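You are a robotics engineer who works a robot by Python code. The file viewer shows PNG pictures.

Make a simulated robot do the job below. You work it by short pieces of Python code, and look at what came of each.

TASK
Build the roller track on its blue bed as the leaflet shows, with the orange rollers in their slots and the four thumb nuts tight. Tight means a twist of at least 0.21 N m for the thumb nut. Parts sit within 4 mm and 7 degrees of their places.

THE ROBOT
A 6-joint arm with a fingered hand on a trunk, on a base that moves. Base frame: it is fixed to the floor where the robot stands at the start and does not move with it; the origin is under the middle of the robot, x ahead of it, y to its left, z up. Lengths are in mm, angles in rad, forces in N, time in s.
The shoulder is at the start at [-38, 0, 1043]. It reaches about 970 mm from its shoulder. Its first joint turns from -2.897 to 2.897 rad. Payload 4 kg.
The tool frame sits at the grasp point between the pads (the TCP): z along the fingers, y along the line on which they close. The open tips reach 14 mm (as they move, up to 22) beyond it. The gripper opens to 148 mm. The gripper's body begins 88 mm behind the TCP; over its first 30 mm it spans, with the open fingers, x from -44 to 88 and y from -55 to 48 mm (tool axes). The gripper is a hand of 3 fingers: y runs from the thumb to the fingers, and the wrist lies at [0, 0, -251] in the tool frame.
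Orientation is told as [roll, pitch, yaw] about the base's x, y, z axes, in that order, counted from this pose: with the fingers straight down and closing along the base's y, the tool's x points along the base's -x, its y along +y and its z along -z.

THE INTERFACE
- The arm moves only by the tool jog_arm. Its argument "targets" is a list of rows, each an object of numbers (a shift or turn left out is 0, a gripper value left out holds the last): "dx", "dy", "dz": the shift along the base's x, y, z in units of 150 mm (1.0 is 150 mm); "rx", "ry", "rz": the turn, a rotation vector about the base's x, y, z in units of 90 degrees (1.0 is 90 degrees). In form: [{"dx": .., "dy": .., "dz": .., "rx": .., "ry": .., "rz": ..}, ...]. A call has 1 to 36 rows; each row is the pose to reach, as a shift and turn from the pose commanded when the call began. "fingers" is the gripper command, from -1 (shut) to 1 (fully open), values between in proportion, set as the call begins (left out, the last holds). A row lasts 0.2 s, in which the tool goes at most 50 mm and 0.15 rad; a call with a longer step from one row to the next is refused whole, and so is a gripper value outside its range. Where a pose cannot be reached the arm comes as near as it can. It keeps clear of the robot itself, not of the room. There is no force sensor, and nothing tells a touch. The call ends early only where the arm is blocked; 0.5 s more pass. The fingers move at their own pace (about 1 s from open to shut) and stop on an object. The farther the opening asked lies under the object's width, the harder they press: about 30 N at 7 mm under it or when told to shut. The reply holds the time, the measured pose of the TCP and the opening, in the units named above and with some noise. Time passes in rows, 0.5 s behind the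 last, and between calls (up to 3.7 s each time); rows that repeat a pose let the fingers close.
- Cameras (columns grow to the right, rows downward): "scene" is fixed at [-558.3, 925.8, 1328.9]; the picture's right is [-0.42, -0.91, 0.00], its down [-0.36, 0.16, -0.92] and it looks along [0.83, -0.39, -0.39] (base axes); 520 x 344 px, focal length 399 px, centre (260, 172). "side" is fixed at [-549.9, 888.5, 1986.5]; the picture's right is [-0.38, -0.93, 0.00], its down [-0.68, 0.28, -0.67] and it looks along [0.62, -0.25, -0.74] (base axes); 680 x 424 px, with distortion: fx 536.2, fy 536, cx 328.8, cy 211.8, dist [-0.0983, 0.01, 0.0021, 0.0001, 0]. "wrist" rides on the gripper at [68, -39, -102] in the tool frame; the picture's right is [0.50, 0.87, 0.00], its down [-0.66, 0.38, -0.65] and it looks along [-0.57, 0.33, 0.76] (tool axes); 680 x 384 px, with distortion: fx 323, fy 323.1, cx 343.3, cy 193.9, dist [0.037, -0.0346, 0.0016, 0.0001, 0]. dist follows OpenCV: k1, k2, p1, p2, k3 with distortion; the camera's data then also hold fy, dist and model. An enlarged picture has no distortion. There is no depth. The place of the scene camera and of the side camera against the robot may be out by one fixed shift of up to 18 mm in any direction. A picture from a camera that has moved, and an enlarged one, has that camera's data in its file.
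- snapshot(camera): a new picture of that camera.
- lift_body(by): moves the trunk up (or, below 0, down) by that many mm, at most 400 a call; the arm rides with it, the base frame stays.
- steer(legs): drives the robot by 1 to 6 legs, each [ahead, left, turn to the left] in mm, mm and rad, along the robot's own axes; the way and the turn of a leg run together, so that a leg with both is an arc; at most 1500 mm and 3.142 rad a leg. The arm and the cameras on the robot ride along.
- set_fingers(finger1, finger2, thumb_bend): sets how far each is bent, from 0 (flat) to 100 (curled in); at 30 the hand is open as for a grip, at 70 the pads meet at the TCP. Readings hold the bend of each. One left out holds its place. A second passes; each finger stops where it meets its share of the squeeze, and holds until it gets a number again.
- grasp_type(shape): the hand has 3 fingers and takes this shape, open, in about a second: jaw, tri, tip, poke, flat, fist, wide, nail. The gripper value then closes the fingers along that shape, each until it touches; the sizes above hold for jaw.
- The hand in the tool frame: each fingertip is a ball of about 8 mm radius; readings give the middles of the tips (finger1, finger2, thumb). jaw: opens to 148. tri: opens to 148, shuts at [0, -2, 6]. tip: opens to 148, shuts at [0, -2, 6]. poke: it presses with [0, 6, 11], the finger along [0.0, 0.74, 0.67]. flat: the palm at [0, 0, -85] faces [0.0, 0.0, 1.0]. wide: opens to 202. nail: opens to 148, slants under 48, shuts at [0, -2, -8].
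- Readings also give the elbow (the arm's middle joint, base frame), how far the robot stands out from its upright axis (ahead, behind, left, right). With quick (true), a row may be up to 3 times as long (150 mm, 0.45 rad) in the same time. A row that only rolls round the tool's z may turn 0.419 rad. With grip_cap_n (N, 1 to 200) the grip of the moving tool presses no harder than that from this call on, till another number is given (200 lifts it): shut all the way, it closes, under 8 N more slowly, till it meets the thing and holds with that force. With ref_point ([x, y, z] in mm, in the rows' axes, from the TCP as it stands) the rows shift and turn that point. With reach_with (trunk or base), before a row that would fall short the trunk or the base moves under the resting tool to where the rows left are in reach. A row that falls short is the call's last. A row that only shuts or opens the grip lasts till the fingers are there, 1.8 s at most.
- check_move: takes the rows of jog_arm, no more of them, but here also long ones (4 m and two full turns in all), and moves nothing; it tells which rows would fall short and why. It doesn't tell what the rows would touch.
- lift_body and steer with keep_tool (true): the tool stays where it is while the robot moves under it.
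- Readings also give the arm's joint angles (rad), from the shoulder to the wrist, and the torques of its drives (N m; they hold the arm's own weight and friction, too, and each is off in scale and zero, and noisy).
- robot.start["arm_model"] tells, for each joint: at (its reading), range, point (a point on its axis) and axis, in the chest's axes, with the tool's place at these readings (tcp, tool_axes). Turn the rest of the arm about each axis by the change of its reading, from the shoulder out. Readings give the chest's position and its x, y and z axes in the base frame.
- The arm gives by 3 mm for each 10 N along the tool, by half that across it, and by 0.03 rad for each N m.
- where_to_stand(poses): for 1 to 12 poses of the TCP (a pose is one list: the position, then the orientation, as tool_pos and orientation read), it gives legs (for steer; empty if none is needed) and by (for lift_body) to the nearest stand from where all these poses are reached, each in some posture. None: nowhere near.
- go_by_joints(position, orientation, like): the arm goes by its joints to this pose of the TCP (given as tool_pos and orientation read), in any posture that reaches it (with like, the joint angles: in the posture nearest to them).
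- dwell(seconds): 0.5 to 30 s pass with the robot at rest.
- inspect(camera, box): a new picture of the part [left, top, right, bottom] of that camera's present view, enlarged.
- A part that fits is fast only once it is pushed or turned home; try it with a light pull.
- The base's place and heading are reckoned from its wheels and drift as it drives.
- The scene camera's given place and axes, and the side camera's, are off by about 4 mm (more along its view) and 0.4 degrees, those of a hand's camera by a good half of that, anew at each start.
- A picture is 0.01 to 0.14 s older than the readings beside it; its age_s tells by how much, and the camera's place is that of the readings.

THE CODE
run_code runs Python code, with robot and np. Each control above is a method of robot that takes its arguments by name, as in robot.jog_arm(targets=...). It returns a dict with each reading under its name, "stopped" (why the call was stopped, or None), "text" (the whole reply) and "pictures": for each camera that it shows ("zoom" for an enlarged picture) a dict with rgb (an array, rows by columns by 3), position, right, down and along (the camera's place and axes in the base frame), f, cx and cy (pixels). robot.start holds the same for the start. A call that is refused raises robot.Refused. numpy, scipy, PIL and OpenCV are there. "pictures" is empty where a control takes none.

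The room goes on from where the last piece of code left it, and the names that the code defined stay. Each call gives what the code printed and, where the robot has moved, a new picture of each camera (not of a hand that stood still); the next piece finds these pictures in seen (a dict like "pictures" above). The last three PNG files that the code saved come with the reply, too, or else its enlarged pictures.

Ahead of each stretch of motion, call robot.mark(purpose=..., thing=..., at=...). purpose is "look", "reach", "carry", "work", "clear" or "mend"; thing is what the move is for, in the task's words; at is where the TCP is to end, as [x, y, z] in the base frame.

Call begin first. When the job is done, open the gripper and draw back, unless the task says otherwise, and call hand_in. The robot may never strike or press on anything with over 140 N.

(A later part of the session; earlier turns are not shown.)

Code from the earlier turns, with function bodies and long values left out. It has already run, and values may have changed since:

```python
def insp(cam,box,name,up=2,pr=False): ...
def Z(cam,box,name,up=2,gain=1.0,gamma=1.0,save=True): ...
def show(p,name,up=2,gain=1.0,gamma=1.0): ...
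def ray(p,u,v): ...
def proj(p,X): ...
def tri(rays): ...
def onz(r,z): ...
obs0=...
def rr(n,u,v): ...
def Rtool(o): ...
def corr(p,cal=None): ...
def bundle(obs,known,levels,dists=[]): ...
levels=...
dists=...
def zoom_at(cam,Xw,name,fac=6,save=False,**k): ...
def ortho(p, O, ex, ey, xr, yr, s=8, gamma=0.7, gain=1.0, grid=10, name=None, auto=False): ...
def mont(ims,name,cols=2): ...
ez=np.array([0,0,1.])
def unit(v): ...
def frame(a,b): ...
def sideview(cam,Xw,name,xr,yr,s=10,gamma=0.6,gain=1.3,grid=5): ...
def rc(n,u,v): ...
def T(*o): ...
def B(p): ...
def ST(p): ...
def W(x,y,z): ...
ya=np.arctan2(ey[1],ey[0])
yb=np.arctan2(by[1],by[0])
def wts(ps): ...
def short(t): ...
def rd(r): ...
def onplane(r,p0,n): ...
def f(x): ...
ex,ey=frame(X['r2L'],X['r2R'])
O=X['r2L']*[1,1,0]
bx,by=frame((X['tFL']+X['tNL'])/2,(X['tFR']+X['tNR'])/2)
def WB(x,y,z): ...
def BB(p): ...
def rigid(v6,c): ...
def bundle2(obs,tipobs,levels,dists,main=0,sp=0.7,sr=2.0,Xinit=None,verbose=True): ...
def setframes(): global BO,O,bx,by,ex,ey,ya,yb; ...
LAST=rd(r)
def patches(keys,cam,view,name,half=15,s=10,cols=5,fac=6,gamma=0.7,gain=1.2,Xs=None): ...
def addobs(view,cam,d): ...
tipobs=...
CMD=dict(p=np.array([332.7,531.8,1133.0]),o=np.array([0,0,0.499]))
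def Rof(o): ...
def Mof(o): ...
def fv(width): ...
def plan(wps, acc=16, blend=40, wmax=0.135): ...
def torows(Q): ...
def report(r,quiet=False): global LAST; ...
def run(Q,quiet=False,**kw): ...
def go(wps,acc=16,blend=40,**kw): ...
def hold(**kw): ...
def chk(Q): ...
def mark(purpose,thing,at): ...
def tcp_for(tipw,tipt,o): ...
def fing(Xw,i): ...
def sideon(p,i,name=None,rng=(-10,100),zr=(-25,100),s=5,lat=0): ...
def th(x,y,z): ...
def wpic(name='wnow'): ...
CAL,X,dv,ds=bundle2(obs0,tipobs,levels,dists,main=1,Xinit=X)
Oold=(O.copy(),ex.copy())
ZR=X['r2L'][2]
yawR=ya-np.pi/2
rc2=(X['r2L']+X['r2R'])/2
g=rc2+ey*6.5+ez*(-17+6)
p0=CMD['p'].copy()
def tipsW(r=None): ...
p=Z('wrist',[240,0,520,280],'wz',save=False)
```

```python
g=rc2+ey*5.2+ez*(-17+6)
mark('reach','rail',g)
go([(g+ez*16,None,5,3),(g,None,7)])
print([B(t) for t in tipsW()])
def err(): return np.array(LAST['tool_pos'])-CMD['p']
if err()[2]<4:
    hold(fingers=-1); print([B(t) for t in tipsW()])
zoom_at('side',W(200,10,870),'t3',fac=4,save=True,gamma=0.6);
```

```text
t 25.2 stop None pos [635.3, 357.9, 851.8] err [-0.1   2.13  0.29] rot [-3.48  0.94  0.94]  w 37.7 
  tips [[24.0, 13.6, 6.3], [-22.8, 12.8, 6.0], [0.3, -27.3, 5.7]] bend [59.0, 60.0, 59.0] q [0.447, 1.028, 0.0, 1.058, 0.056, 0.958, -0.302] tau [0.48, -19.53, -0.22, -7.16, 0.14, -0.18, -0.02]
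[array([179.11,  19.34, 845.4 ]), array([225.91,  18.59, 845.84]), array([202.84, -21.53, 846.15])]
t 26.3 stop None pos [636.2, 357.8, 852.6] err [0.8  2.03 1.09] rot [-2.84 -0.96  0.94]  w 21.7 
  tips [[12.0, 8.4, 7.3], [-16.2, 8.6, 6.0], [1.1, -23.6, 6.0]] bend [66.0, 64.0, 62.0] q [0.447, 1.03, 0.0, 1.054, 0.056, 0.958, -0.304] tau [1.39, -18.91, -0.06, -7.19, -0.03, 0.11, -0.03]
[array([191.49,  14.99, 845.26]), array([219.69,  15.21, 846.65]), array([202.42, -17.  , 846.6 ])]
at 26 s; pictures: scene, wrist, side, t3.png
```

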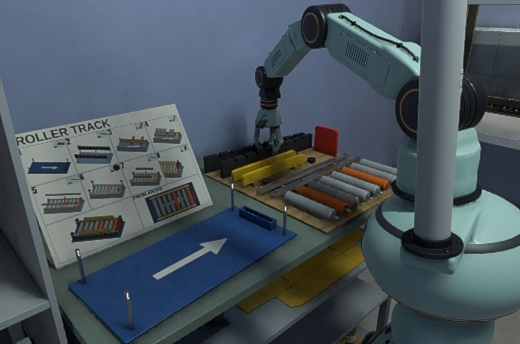

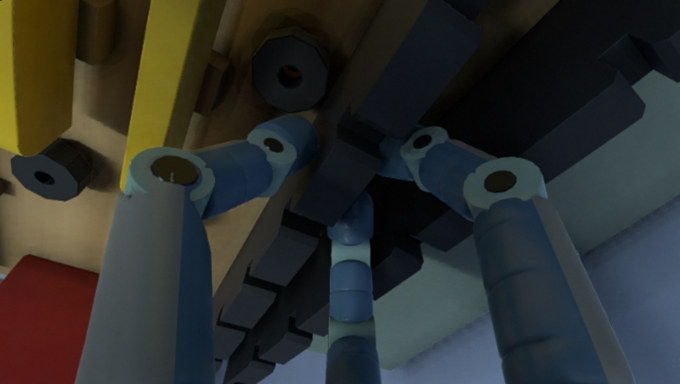

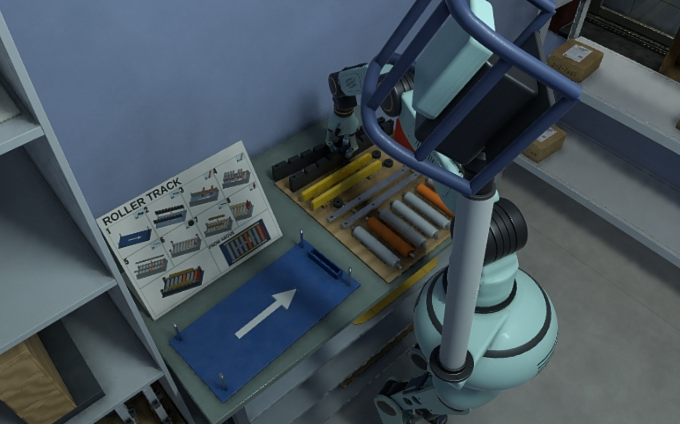

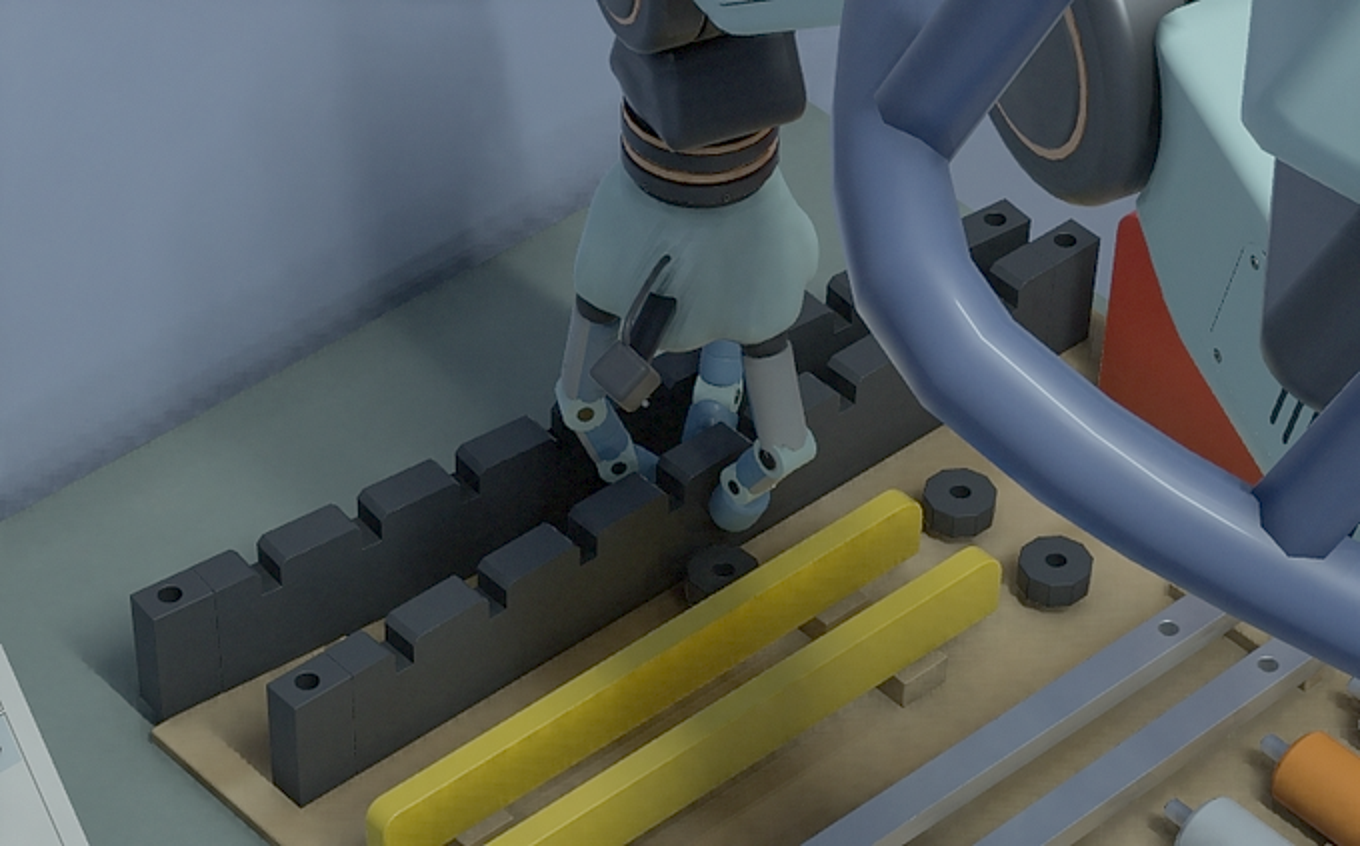

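```python
ZS=X['tFL'][2]; ZB=X['aTip'][2]; yawB=yb-np.pi/2
p0=CMD['p'].copy(); print('rail bottom on board',ZR-55,'bed',ZB)
hang=p0[2]+0.7-(ZR-55)
cF=(X['tFL']+X['tFR'])/2; cN=(X['tNL']+X['tNR'])/2
off=(p0-rc2); offy=off@ey; offx=off@ex; print(offx,offy,hang)
hov=cF+by*offy+bx*offx+ez*(12+hang)
mark('carry','rail',hov-ez*(12+ZS-ZB))
go([(p0+ez*22,None,8)])
Q=plan([(p0+ez*120,None,30),(p0+ez*125-ey*170-ex*130,yawR+0.02,40),(hov+ez*28+bx*15,yawB,40),(hov,yawB,12)],acc=10,blend=60); chk(Q)
zoom_at('scene',W(200,10,870),'t1',fac=3,save=True,gamma=0.6);
```

```text
rail bottom on board 807.5462734778882 bed 808.710520932281
-8.305409494378704e-17 5.200000000000026 44.66341500888325
t 27.4 stop None pos [635.5, 355.9, 874.3] err [0.1  0.13 0.79] rot [-2.84 -0.96  0.94]  w 18.9 
  tips [[1.7, 5.3, 3.8], [-7.7, 6.5, 1.5], [-0.5, -20.2, 5.7]] bend [71.0, 71.0, 62.0] q [0.45, 0.991, 0.0, 1.065, 0.056, 0.986, -0.304] tau [0.2, -21.5, 0.09, -8.99, 0.05, 0.02, 0.05]
check 22 every row is in reach
at 27 s; pictures: scene, wrist, side, t1.png
```

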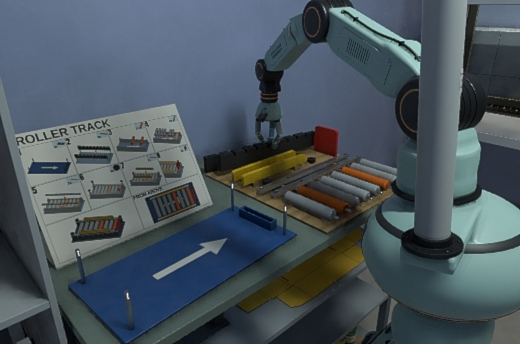

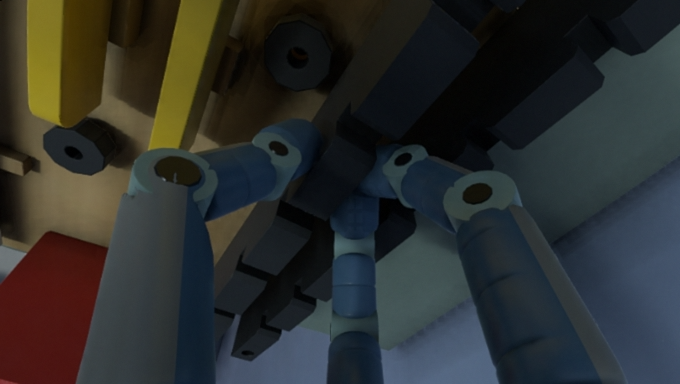

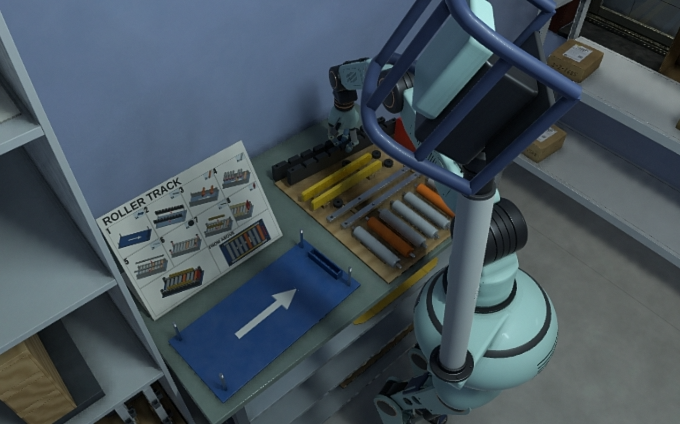

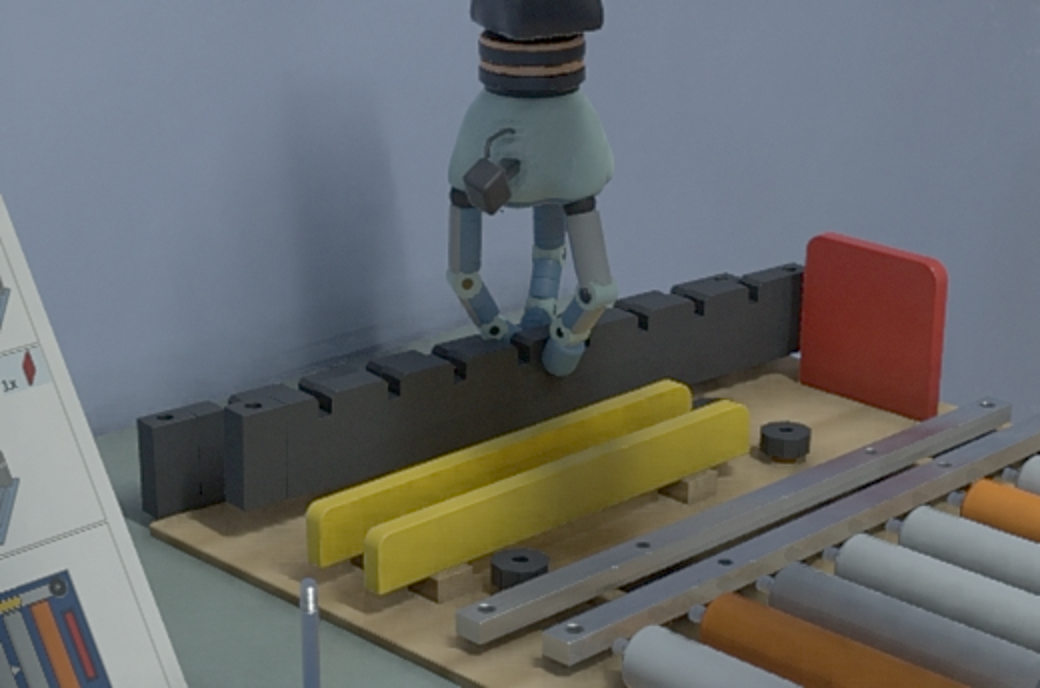

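```python
zoom_at('scene',W(20,10,860),'t1',fac=6,save=True,gamma=0.55);zoom_at('side',W(40,10,860),'t2',fac=6,save=True,gamma=0.55)
Z('wrist',[130,130,430,384],'wz',gamma=0.5);
```

```text
at 27 s; pictures: t1.png, t2.png, wz.png
```

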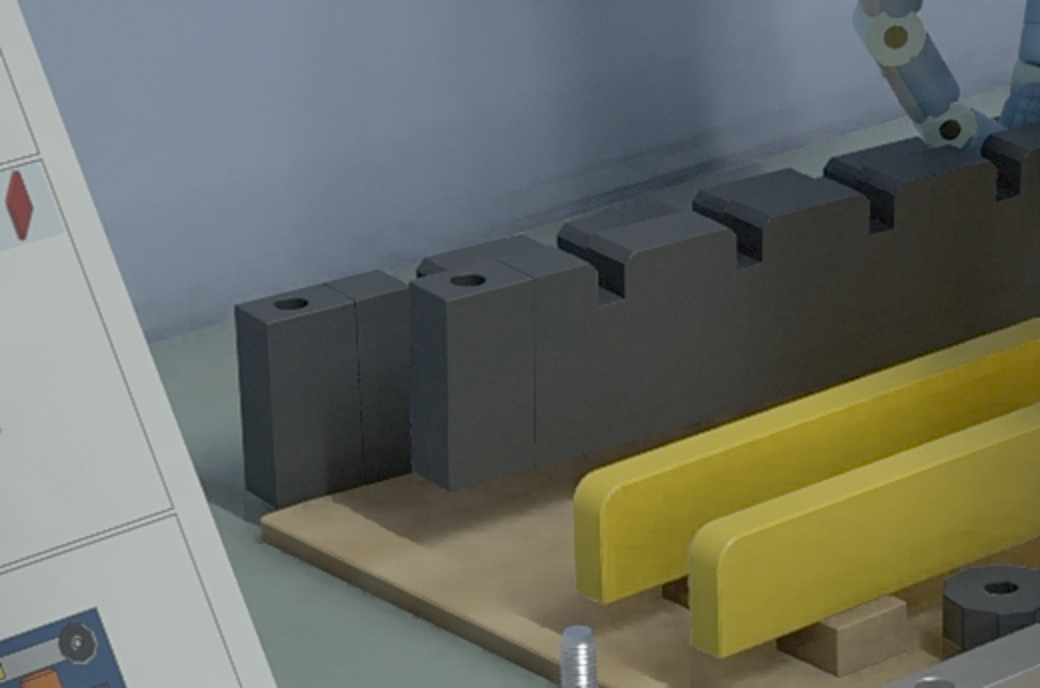

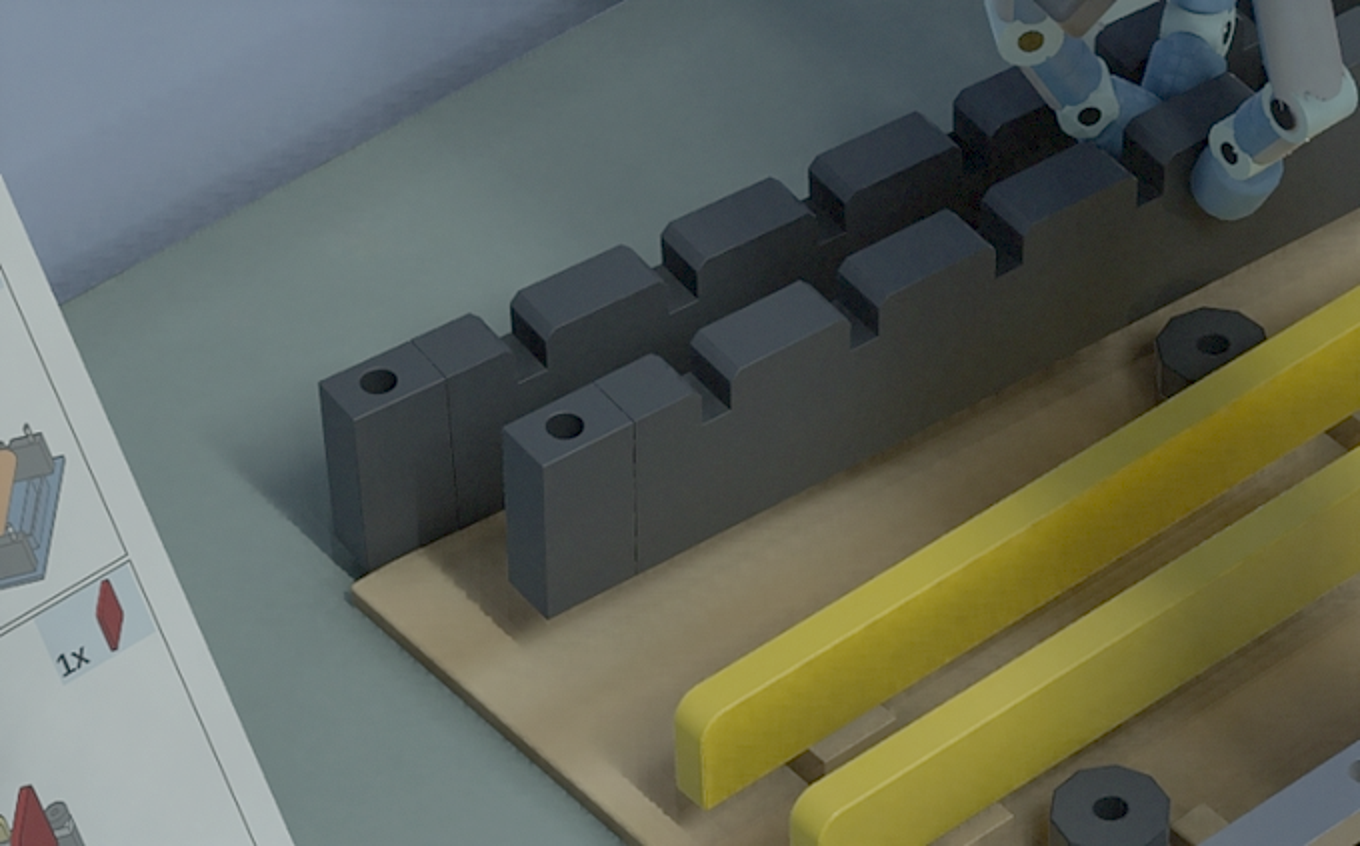

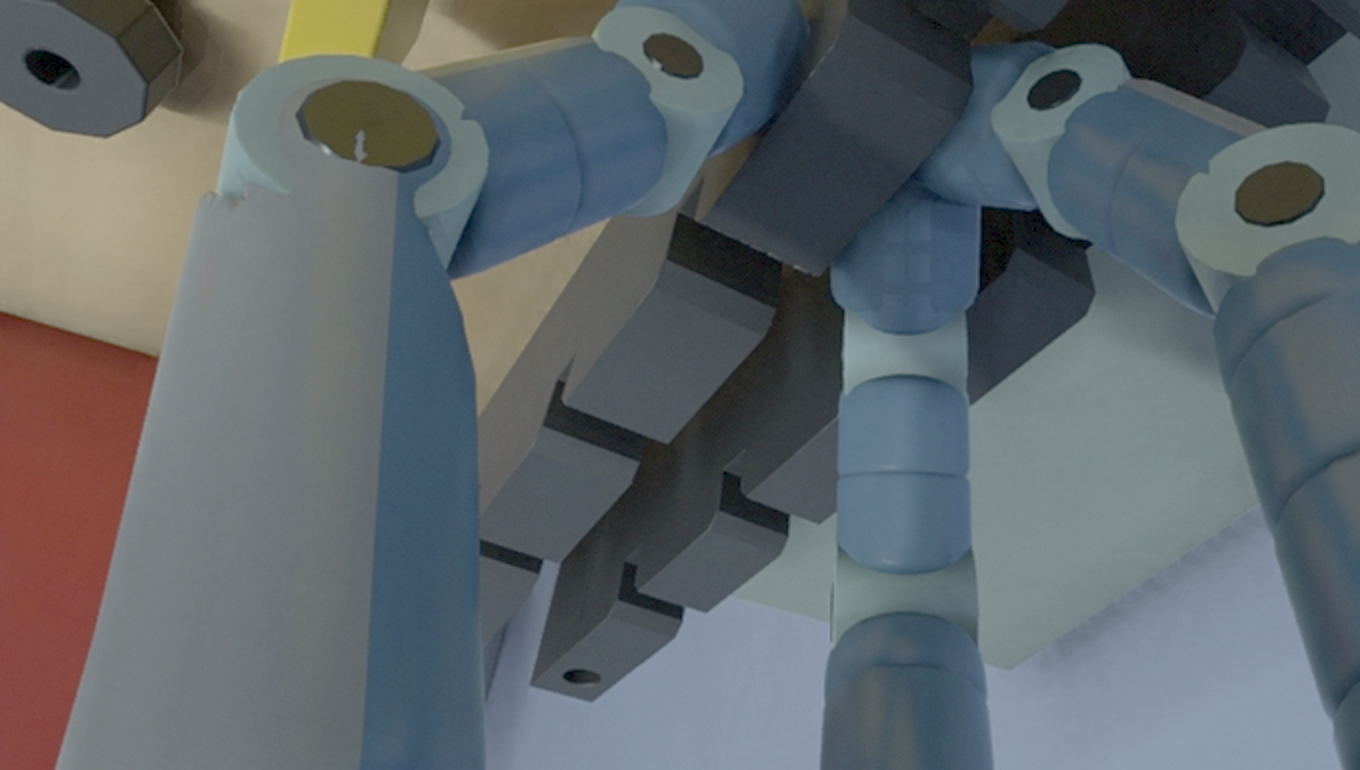

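```python
for n,o in {'hole':[('t1',468,280),('t2',564,426)],'top near':[('t1',443,303),('t2',543,464)],'bot near':[('t1',450,490),('t2',549,618)],'top far':[('t1',409,284),('t2',503,427)],'slot3 bot':[('t1',870,234),('t2',996,277)],'slot1 bot':[('t1',598,305),('t2',703,424)],'r1 hole':[('t1',291,303),('t2',378,381)]}.items():
    x,e=T(*o); print(n,B(x),e)
print(B(np.array(LAST['tool_pos'])))
```

```text
hole [  3.08   9.73 882.68] [0.11, 0.11]
top near [ -8.75   4.43 880.72] [0.52, 0.52]
bot near [-10.47   3.41 828.34] [0.11, 0.11]
top far [ -8.07  20.58 881.51] [0.0, 0.0]
slot3 bot [132.95  -6.25 867.24] [0.04, 0.04]
slot1 bot [ 38.44  -1.11 869.32] [0.11, 0.11]
r1 hole [-10.08  71.72 862.72] [0.03, 0.03]
[205.06   5.33 874.3 ]
at 27 s; pictures: none, as the robot has not moved
```

```python
p0=CMD['p'].copy()
mark('mend','rail',p0-ez*22-ey*6)
go([(p0-ez*21.3,None,7)])
go([(CMD['p']-ey*5.5-ez*1.5,yawR-np.radians(3.0),6)],fingers=fv(51))
print([B(t) for t in tipsW()])
zoom_at('side',W(200,10,870),'t3',fac=4,save=True,gamma=0.6)
p=Z('wrist',[240,0,520,280],'wz',save=False)
ortho(p,W(0,0,ZR),ex,ey,(150,280),(-35,65),s=8,gamma=0.45,gain=1.5,name='m2');
```

```text
t 28.6 stop None pos [636.2, 356.8, 856.6] err [0.8  1.03 4.39] rot [-2.21  0.31  2.94]  w 19.0 
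  tips [[2.6, 6.1, 4.8], [-7.2, 6.0, 2.2], [0.5, -21.6, 4.9]] bend [71.0, 71.0, 62.0] q [0.447, 1.023, 0.0, 1.056, 0.056, 0.963, -0.302] tau [1.28, -16.56, 0.42, -5.53, -0.01, 0.24, -0.09]
t 29.7 stop None pos [630.8, 355.7, 851.3] err [0.61 1.68 0.59] rot [-1.8  -4.66  6.31]  w 55.3 
  tips [[29.4, 17.7, 5.0], [-28.7, 17.1, 5.2], [0.6, -35.0, 6.3]] bend [56.0, 56.0, 55.0] q [0.449, 1.012, 0.0, 1.098, 0.056, 0.93, -0.258] tau [0.62, -19.37, -0.01, -7.17, 0.09, 0.04, 0.0]
[array([175.22,  19.86, 846.28]), array([233.23,  16.59, 846.25]), array([201.56, -34.1 , 844.86])]
at 30 s; pictures: scene, wrist, side, t3.png, m2.png
```

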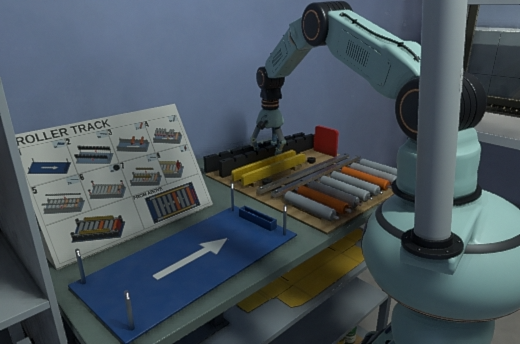

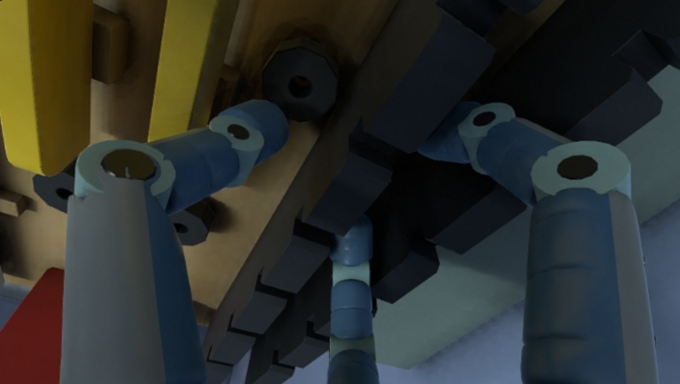

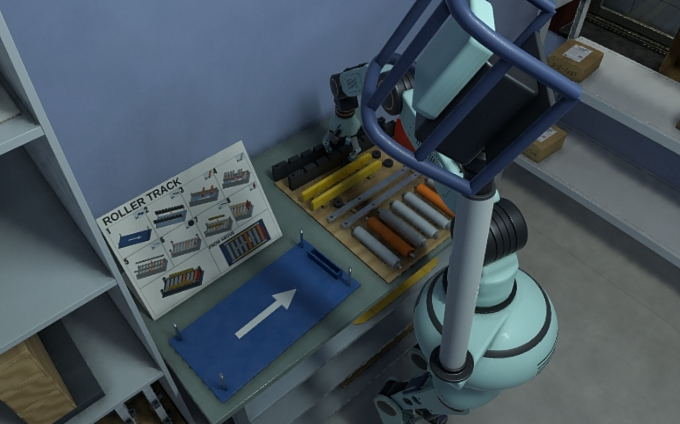

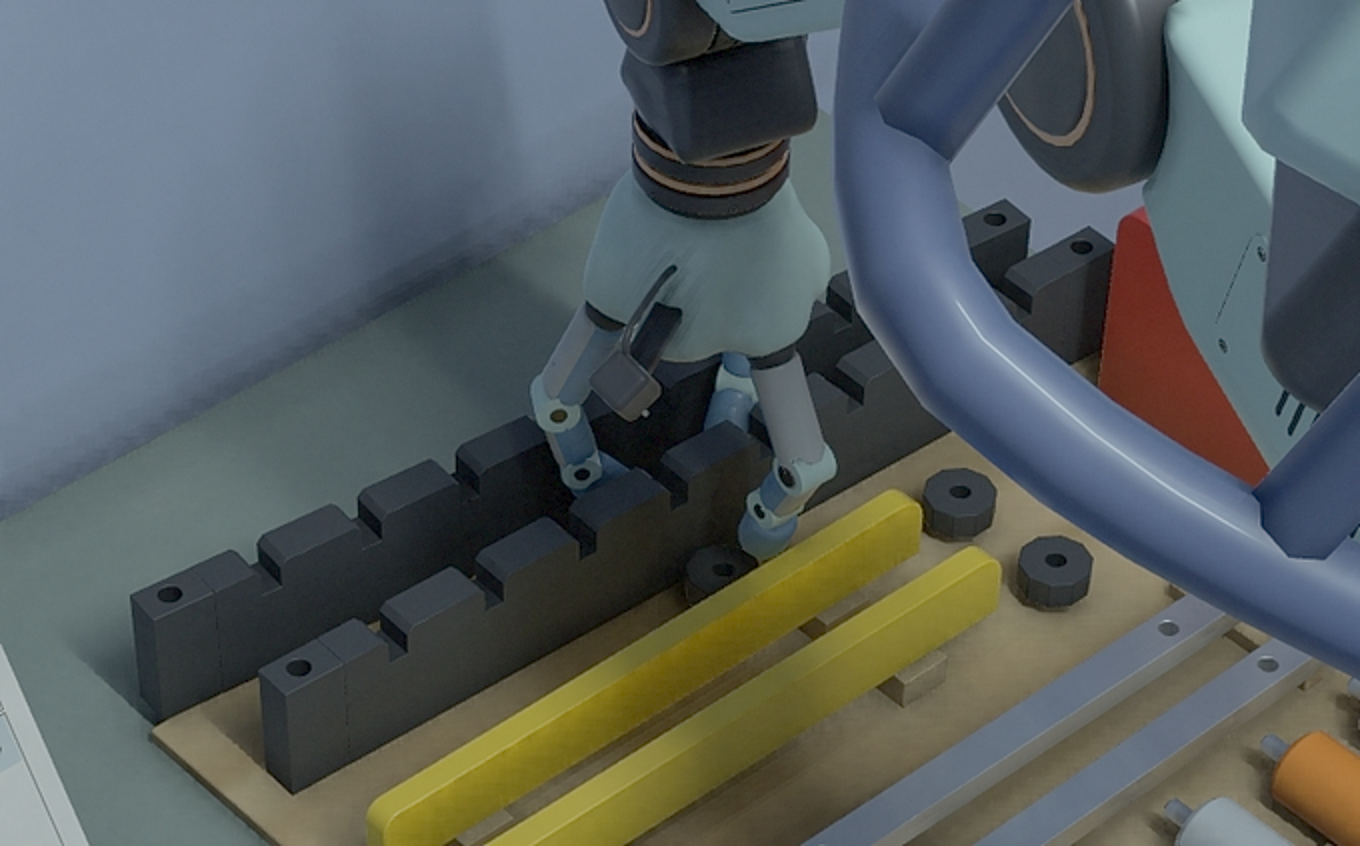

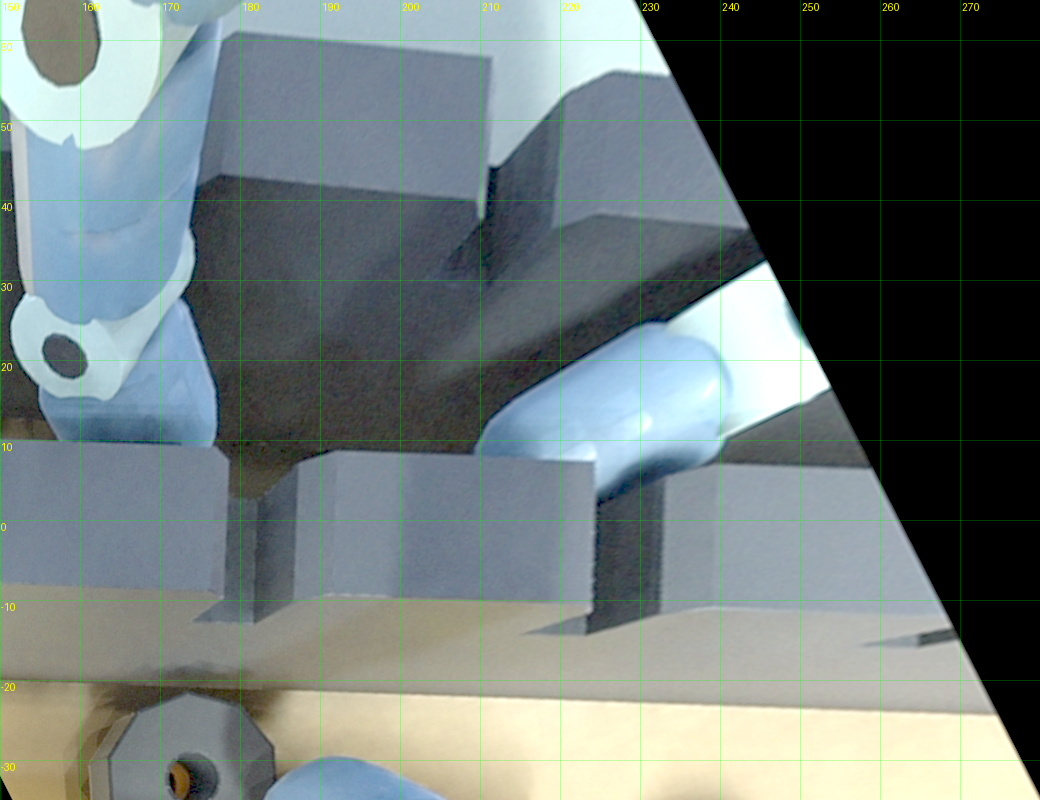

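```python
hL=onz(rc('t3',298,667),ZR); hR=onz(rc('t3',1081,247),ZR); print(B(hL),B(hR))
rx_,ry_=frame(hL,hR); yr=np.arctan2(ry_[1],ry_[0])-np.pi/2; cR=(hL+hR)/2
g=cR-ry_*1.0+ez*(-11.5)-np.array([0.6,1.2,0]); print(np.degrees(yr-yawR),B(g))
go([(g,yr,5)])
r=report(robot.set_fingers(thumb_bend=72))
print([B(t) for t in tipsW()])
```

```text
[  2.29   7.32 862.55] [411.79  -8.9  862.55]
-2.2674395657143323 [207.95  -2.74 851.05]
t 30.2 stop None pos [629.7, 352.9, 850.7] err [ 0.93  2.31 -0.35] rot [-2.43 -5.92  2.53]  w 52.1 
  tips [[28.5, 17.3, 5.7], [-28.7, 17.1, 5.2], [-0.4, -33.7, 6.3]] bend [56.0, 56.0, 56.0] q [0.454, 1.007, 0.0, 1.107, 0.058, 0.925, -0.271] tau [1.11, -19.09, 0.13, -7.06, 0.06, 0.04, -0.07]
t 31.5 stop None pos [629.5, 352.7, 850.6] err [ 0.73  2.11 -0.45] rot [-0.8  -4.4  -0.48]  w 25.9 
  tips [[28.5, 26.2, 6.5], [-29.1, 26.0, 5.5], [0.8, -1.6, 4.2]] bend [53.0, 53.0, 70.0] q [0.454, 1.007, 0.0, 1.11, 0.056, 0.923, -0.271] tau [0.6, -19.62, 0.25, -8.57, 0.12, -0.23, 0.04]
[array([178.77,  25.97, 844.15]), array([236.31,  23.46, 845.26]), array([205.33,  -2.93, 846.39])]
at 31 s; pictures: scene, wrist, side
```

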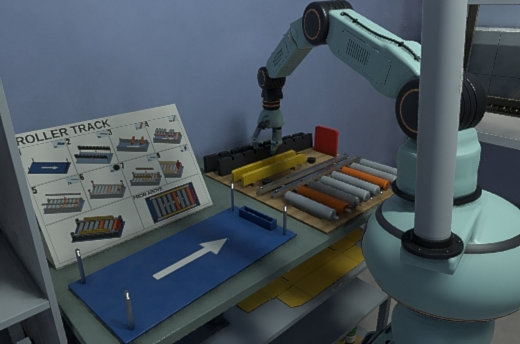

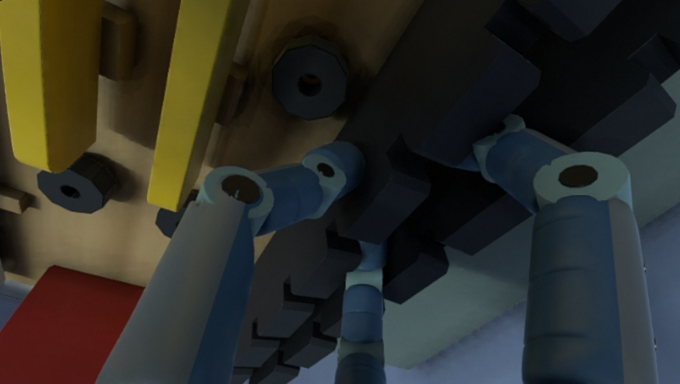

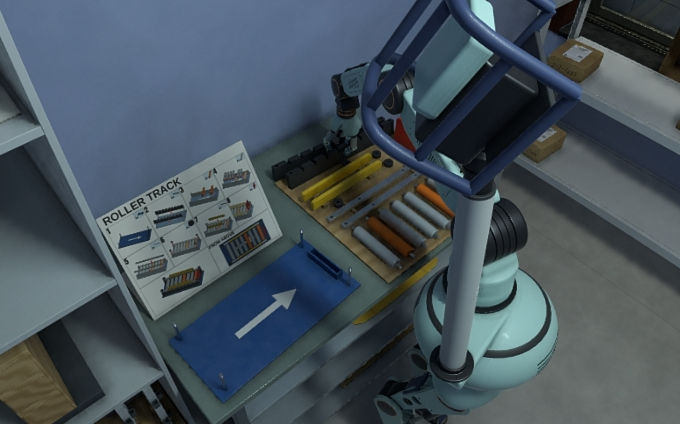

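```python
zoom_at('scene',W(20,10,860),'t1',fac=6,save=True,gamma=0.55);zoom_at('side',W(150,10,860),'t3',fac=4,save=True,gamma=0.55)
show(wpic(),'w',2,gamma=0.55);
```

```text
at 31 s; pictures: t1.png, t3.png, w.png
```

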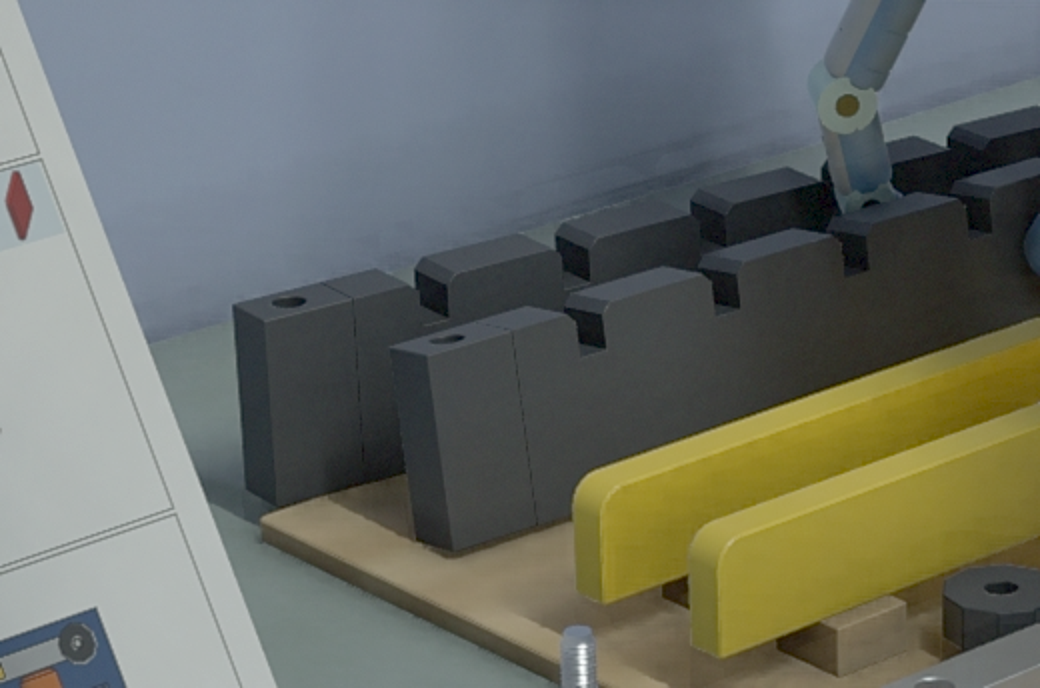

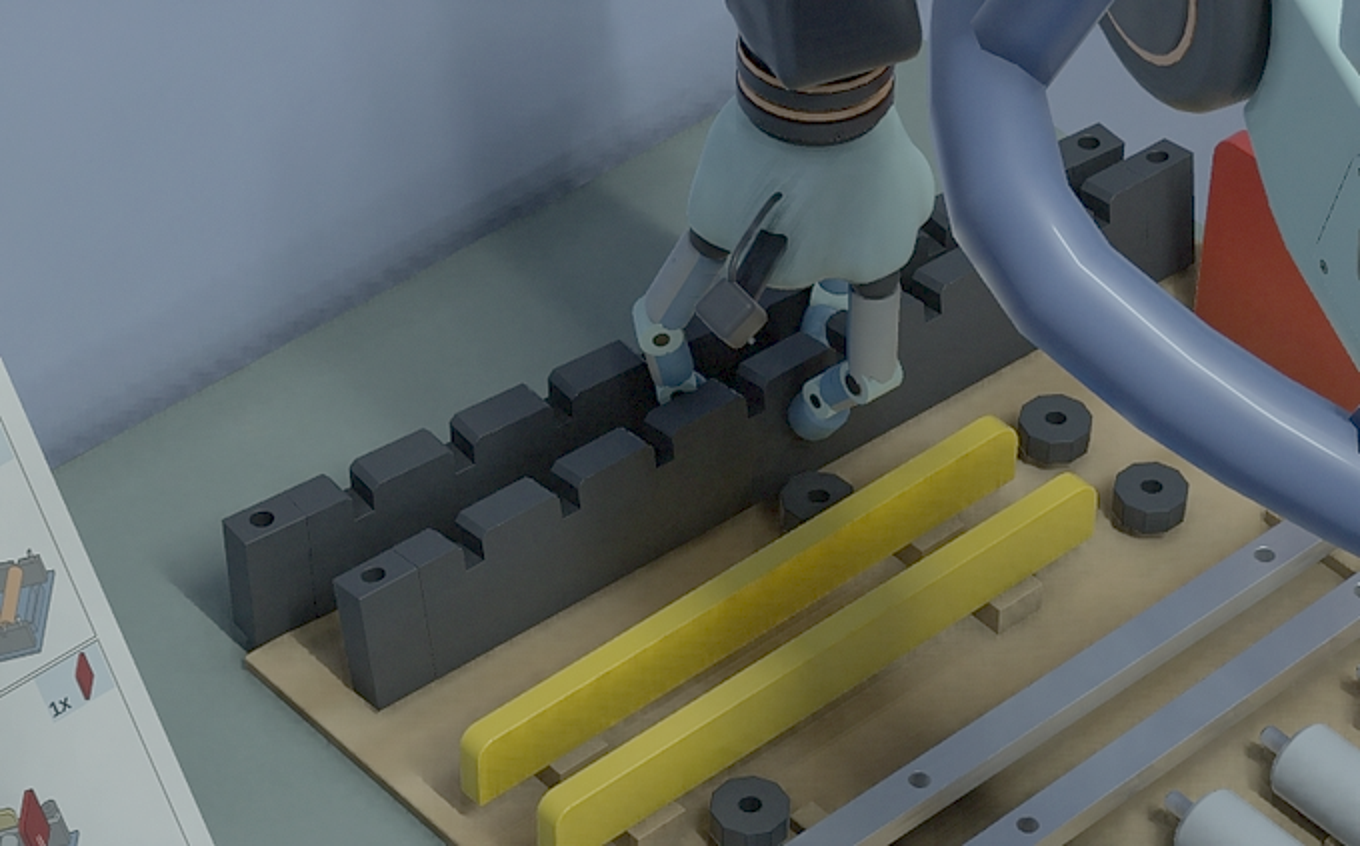

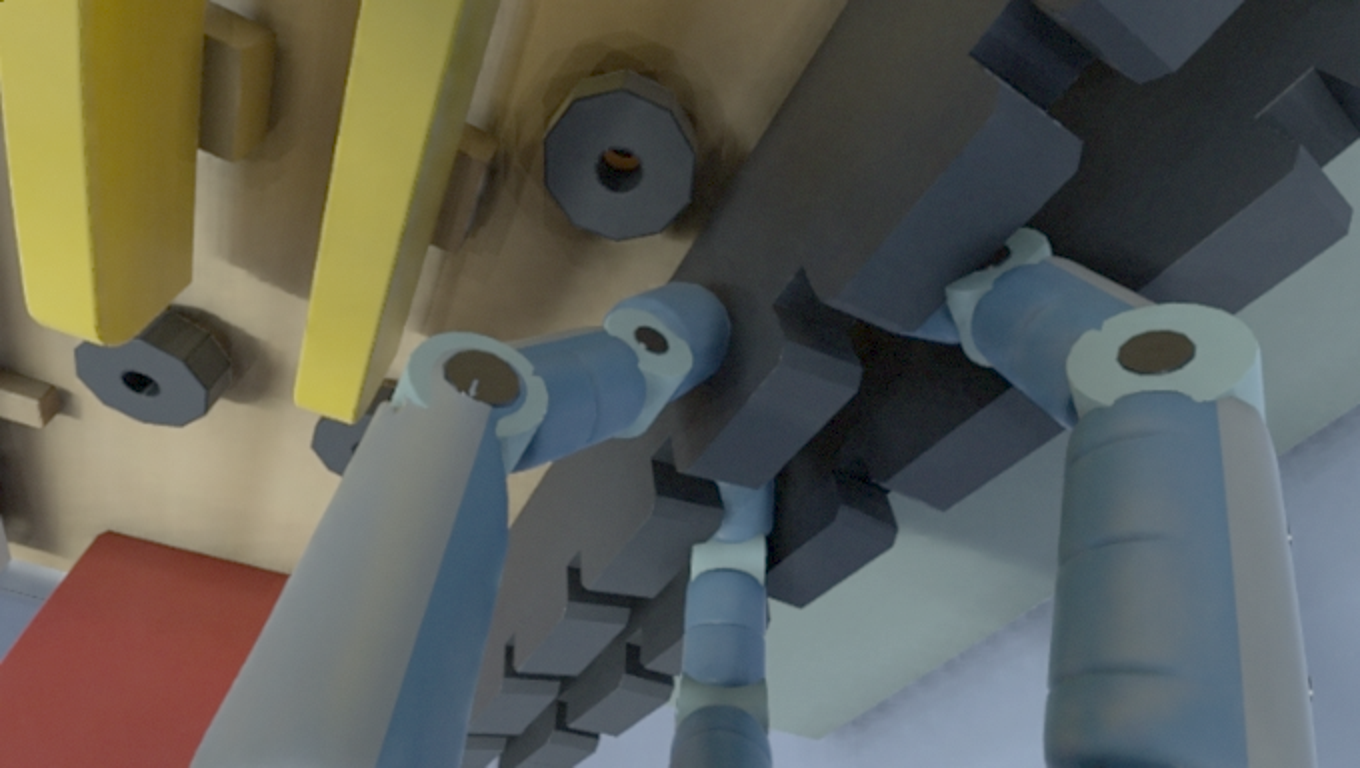

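```python
pts={}
for n,o in {'hole':[('t1',447,338),('t3',372,575)],'top near':[('t1',426,355),('t3',358,597)],'bot near':[('t1',455,551),('t3',379,710)]}.items():
    x,e=T(*o); pts[n]=x; print(n,B(x),e)
hR=onz(rc('t3',1157,157),pts['hole'][2]); print(B(hR))
v=pts['top near']-pts['bot near']; roll=np.arctan2(v@ry_,v[2]); print('roll',np.degrees(roll))
p0=CMD['p'].copy()
mark('carry','rail',cF-ez*(ZS-ZB)+ez*44)
go([(p0+ez*25,None,8)])
zoom_at('scene',W(20,10,870),'t1',fac=6,save=True,gamma=0.55);zoom_at('side',W(180,10,880),'t3',fac=4,save=True,gamma=0.55);
```

```text
hole [  2.25  18.96 863.91] [0.17, 0.17]
top near [ -9.3   13.07 863.82] [0.07, 0.07]
bot near [ -9.84   3.69 810.36] [0.16, 0.16]
[411.66   2.72 863.91]
roll 9.960599121155127
t 32.6 stop None pos [628.4, 351.6, 876.1] err [-0.37  1.01  0.05] rot [-1.36 -2.48  1.52]  w 25.9 
  tips [[29.2, 27.5, 6.4], [-29.3, 26.3, 5.6], [0.1, -1.6, 2.9]] bend [53.0, 53.0, 73.0] q [0.456, 0.963, 0.0, 1.119, 0.056, 0.958, -0.272] tau [0.75, -20.36, 0.74, -8.97, 0.07, 0.04, 0.02]
at 33 s; pictures: scene, wrist, side, t1.png, t3.png
```

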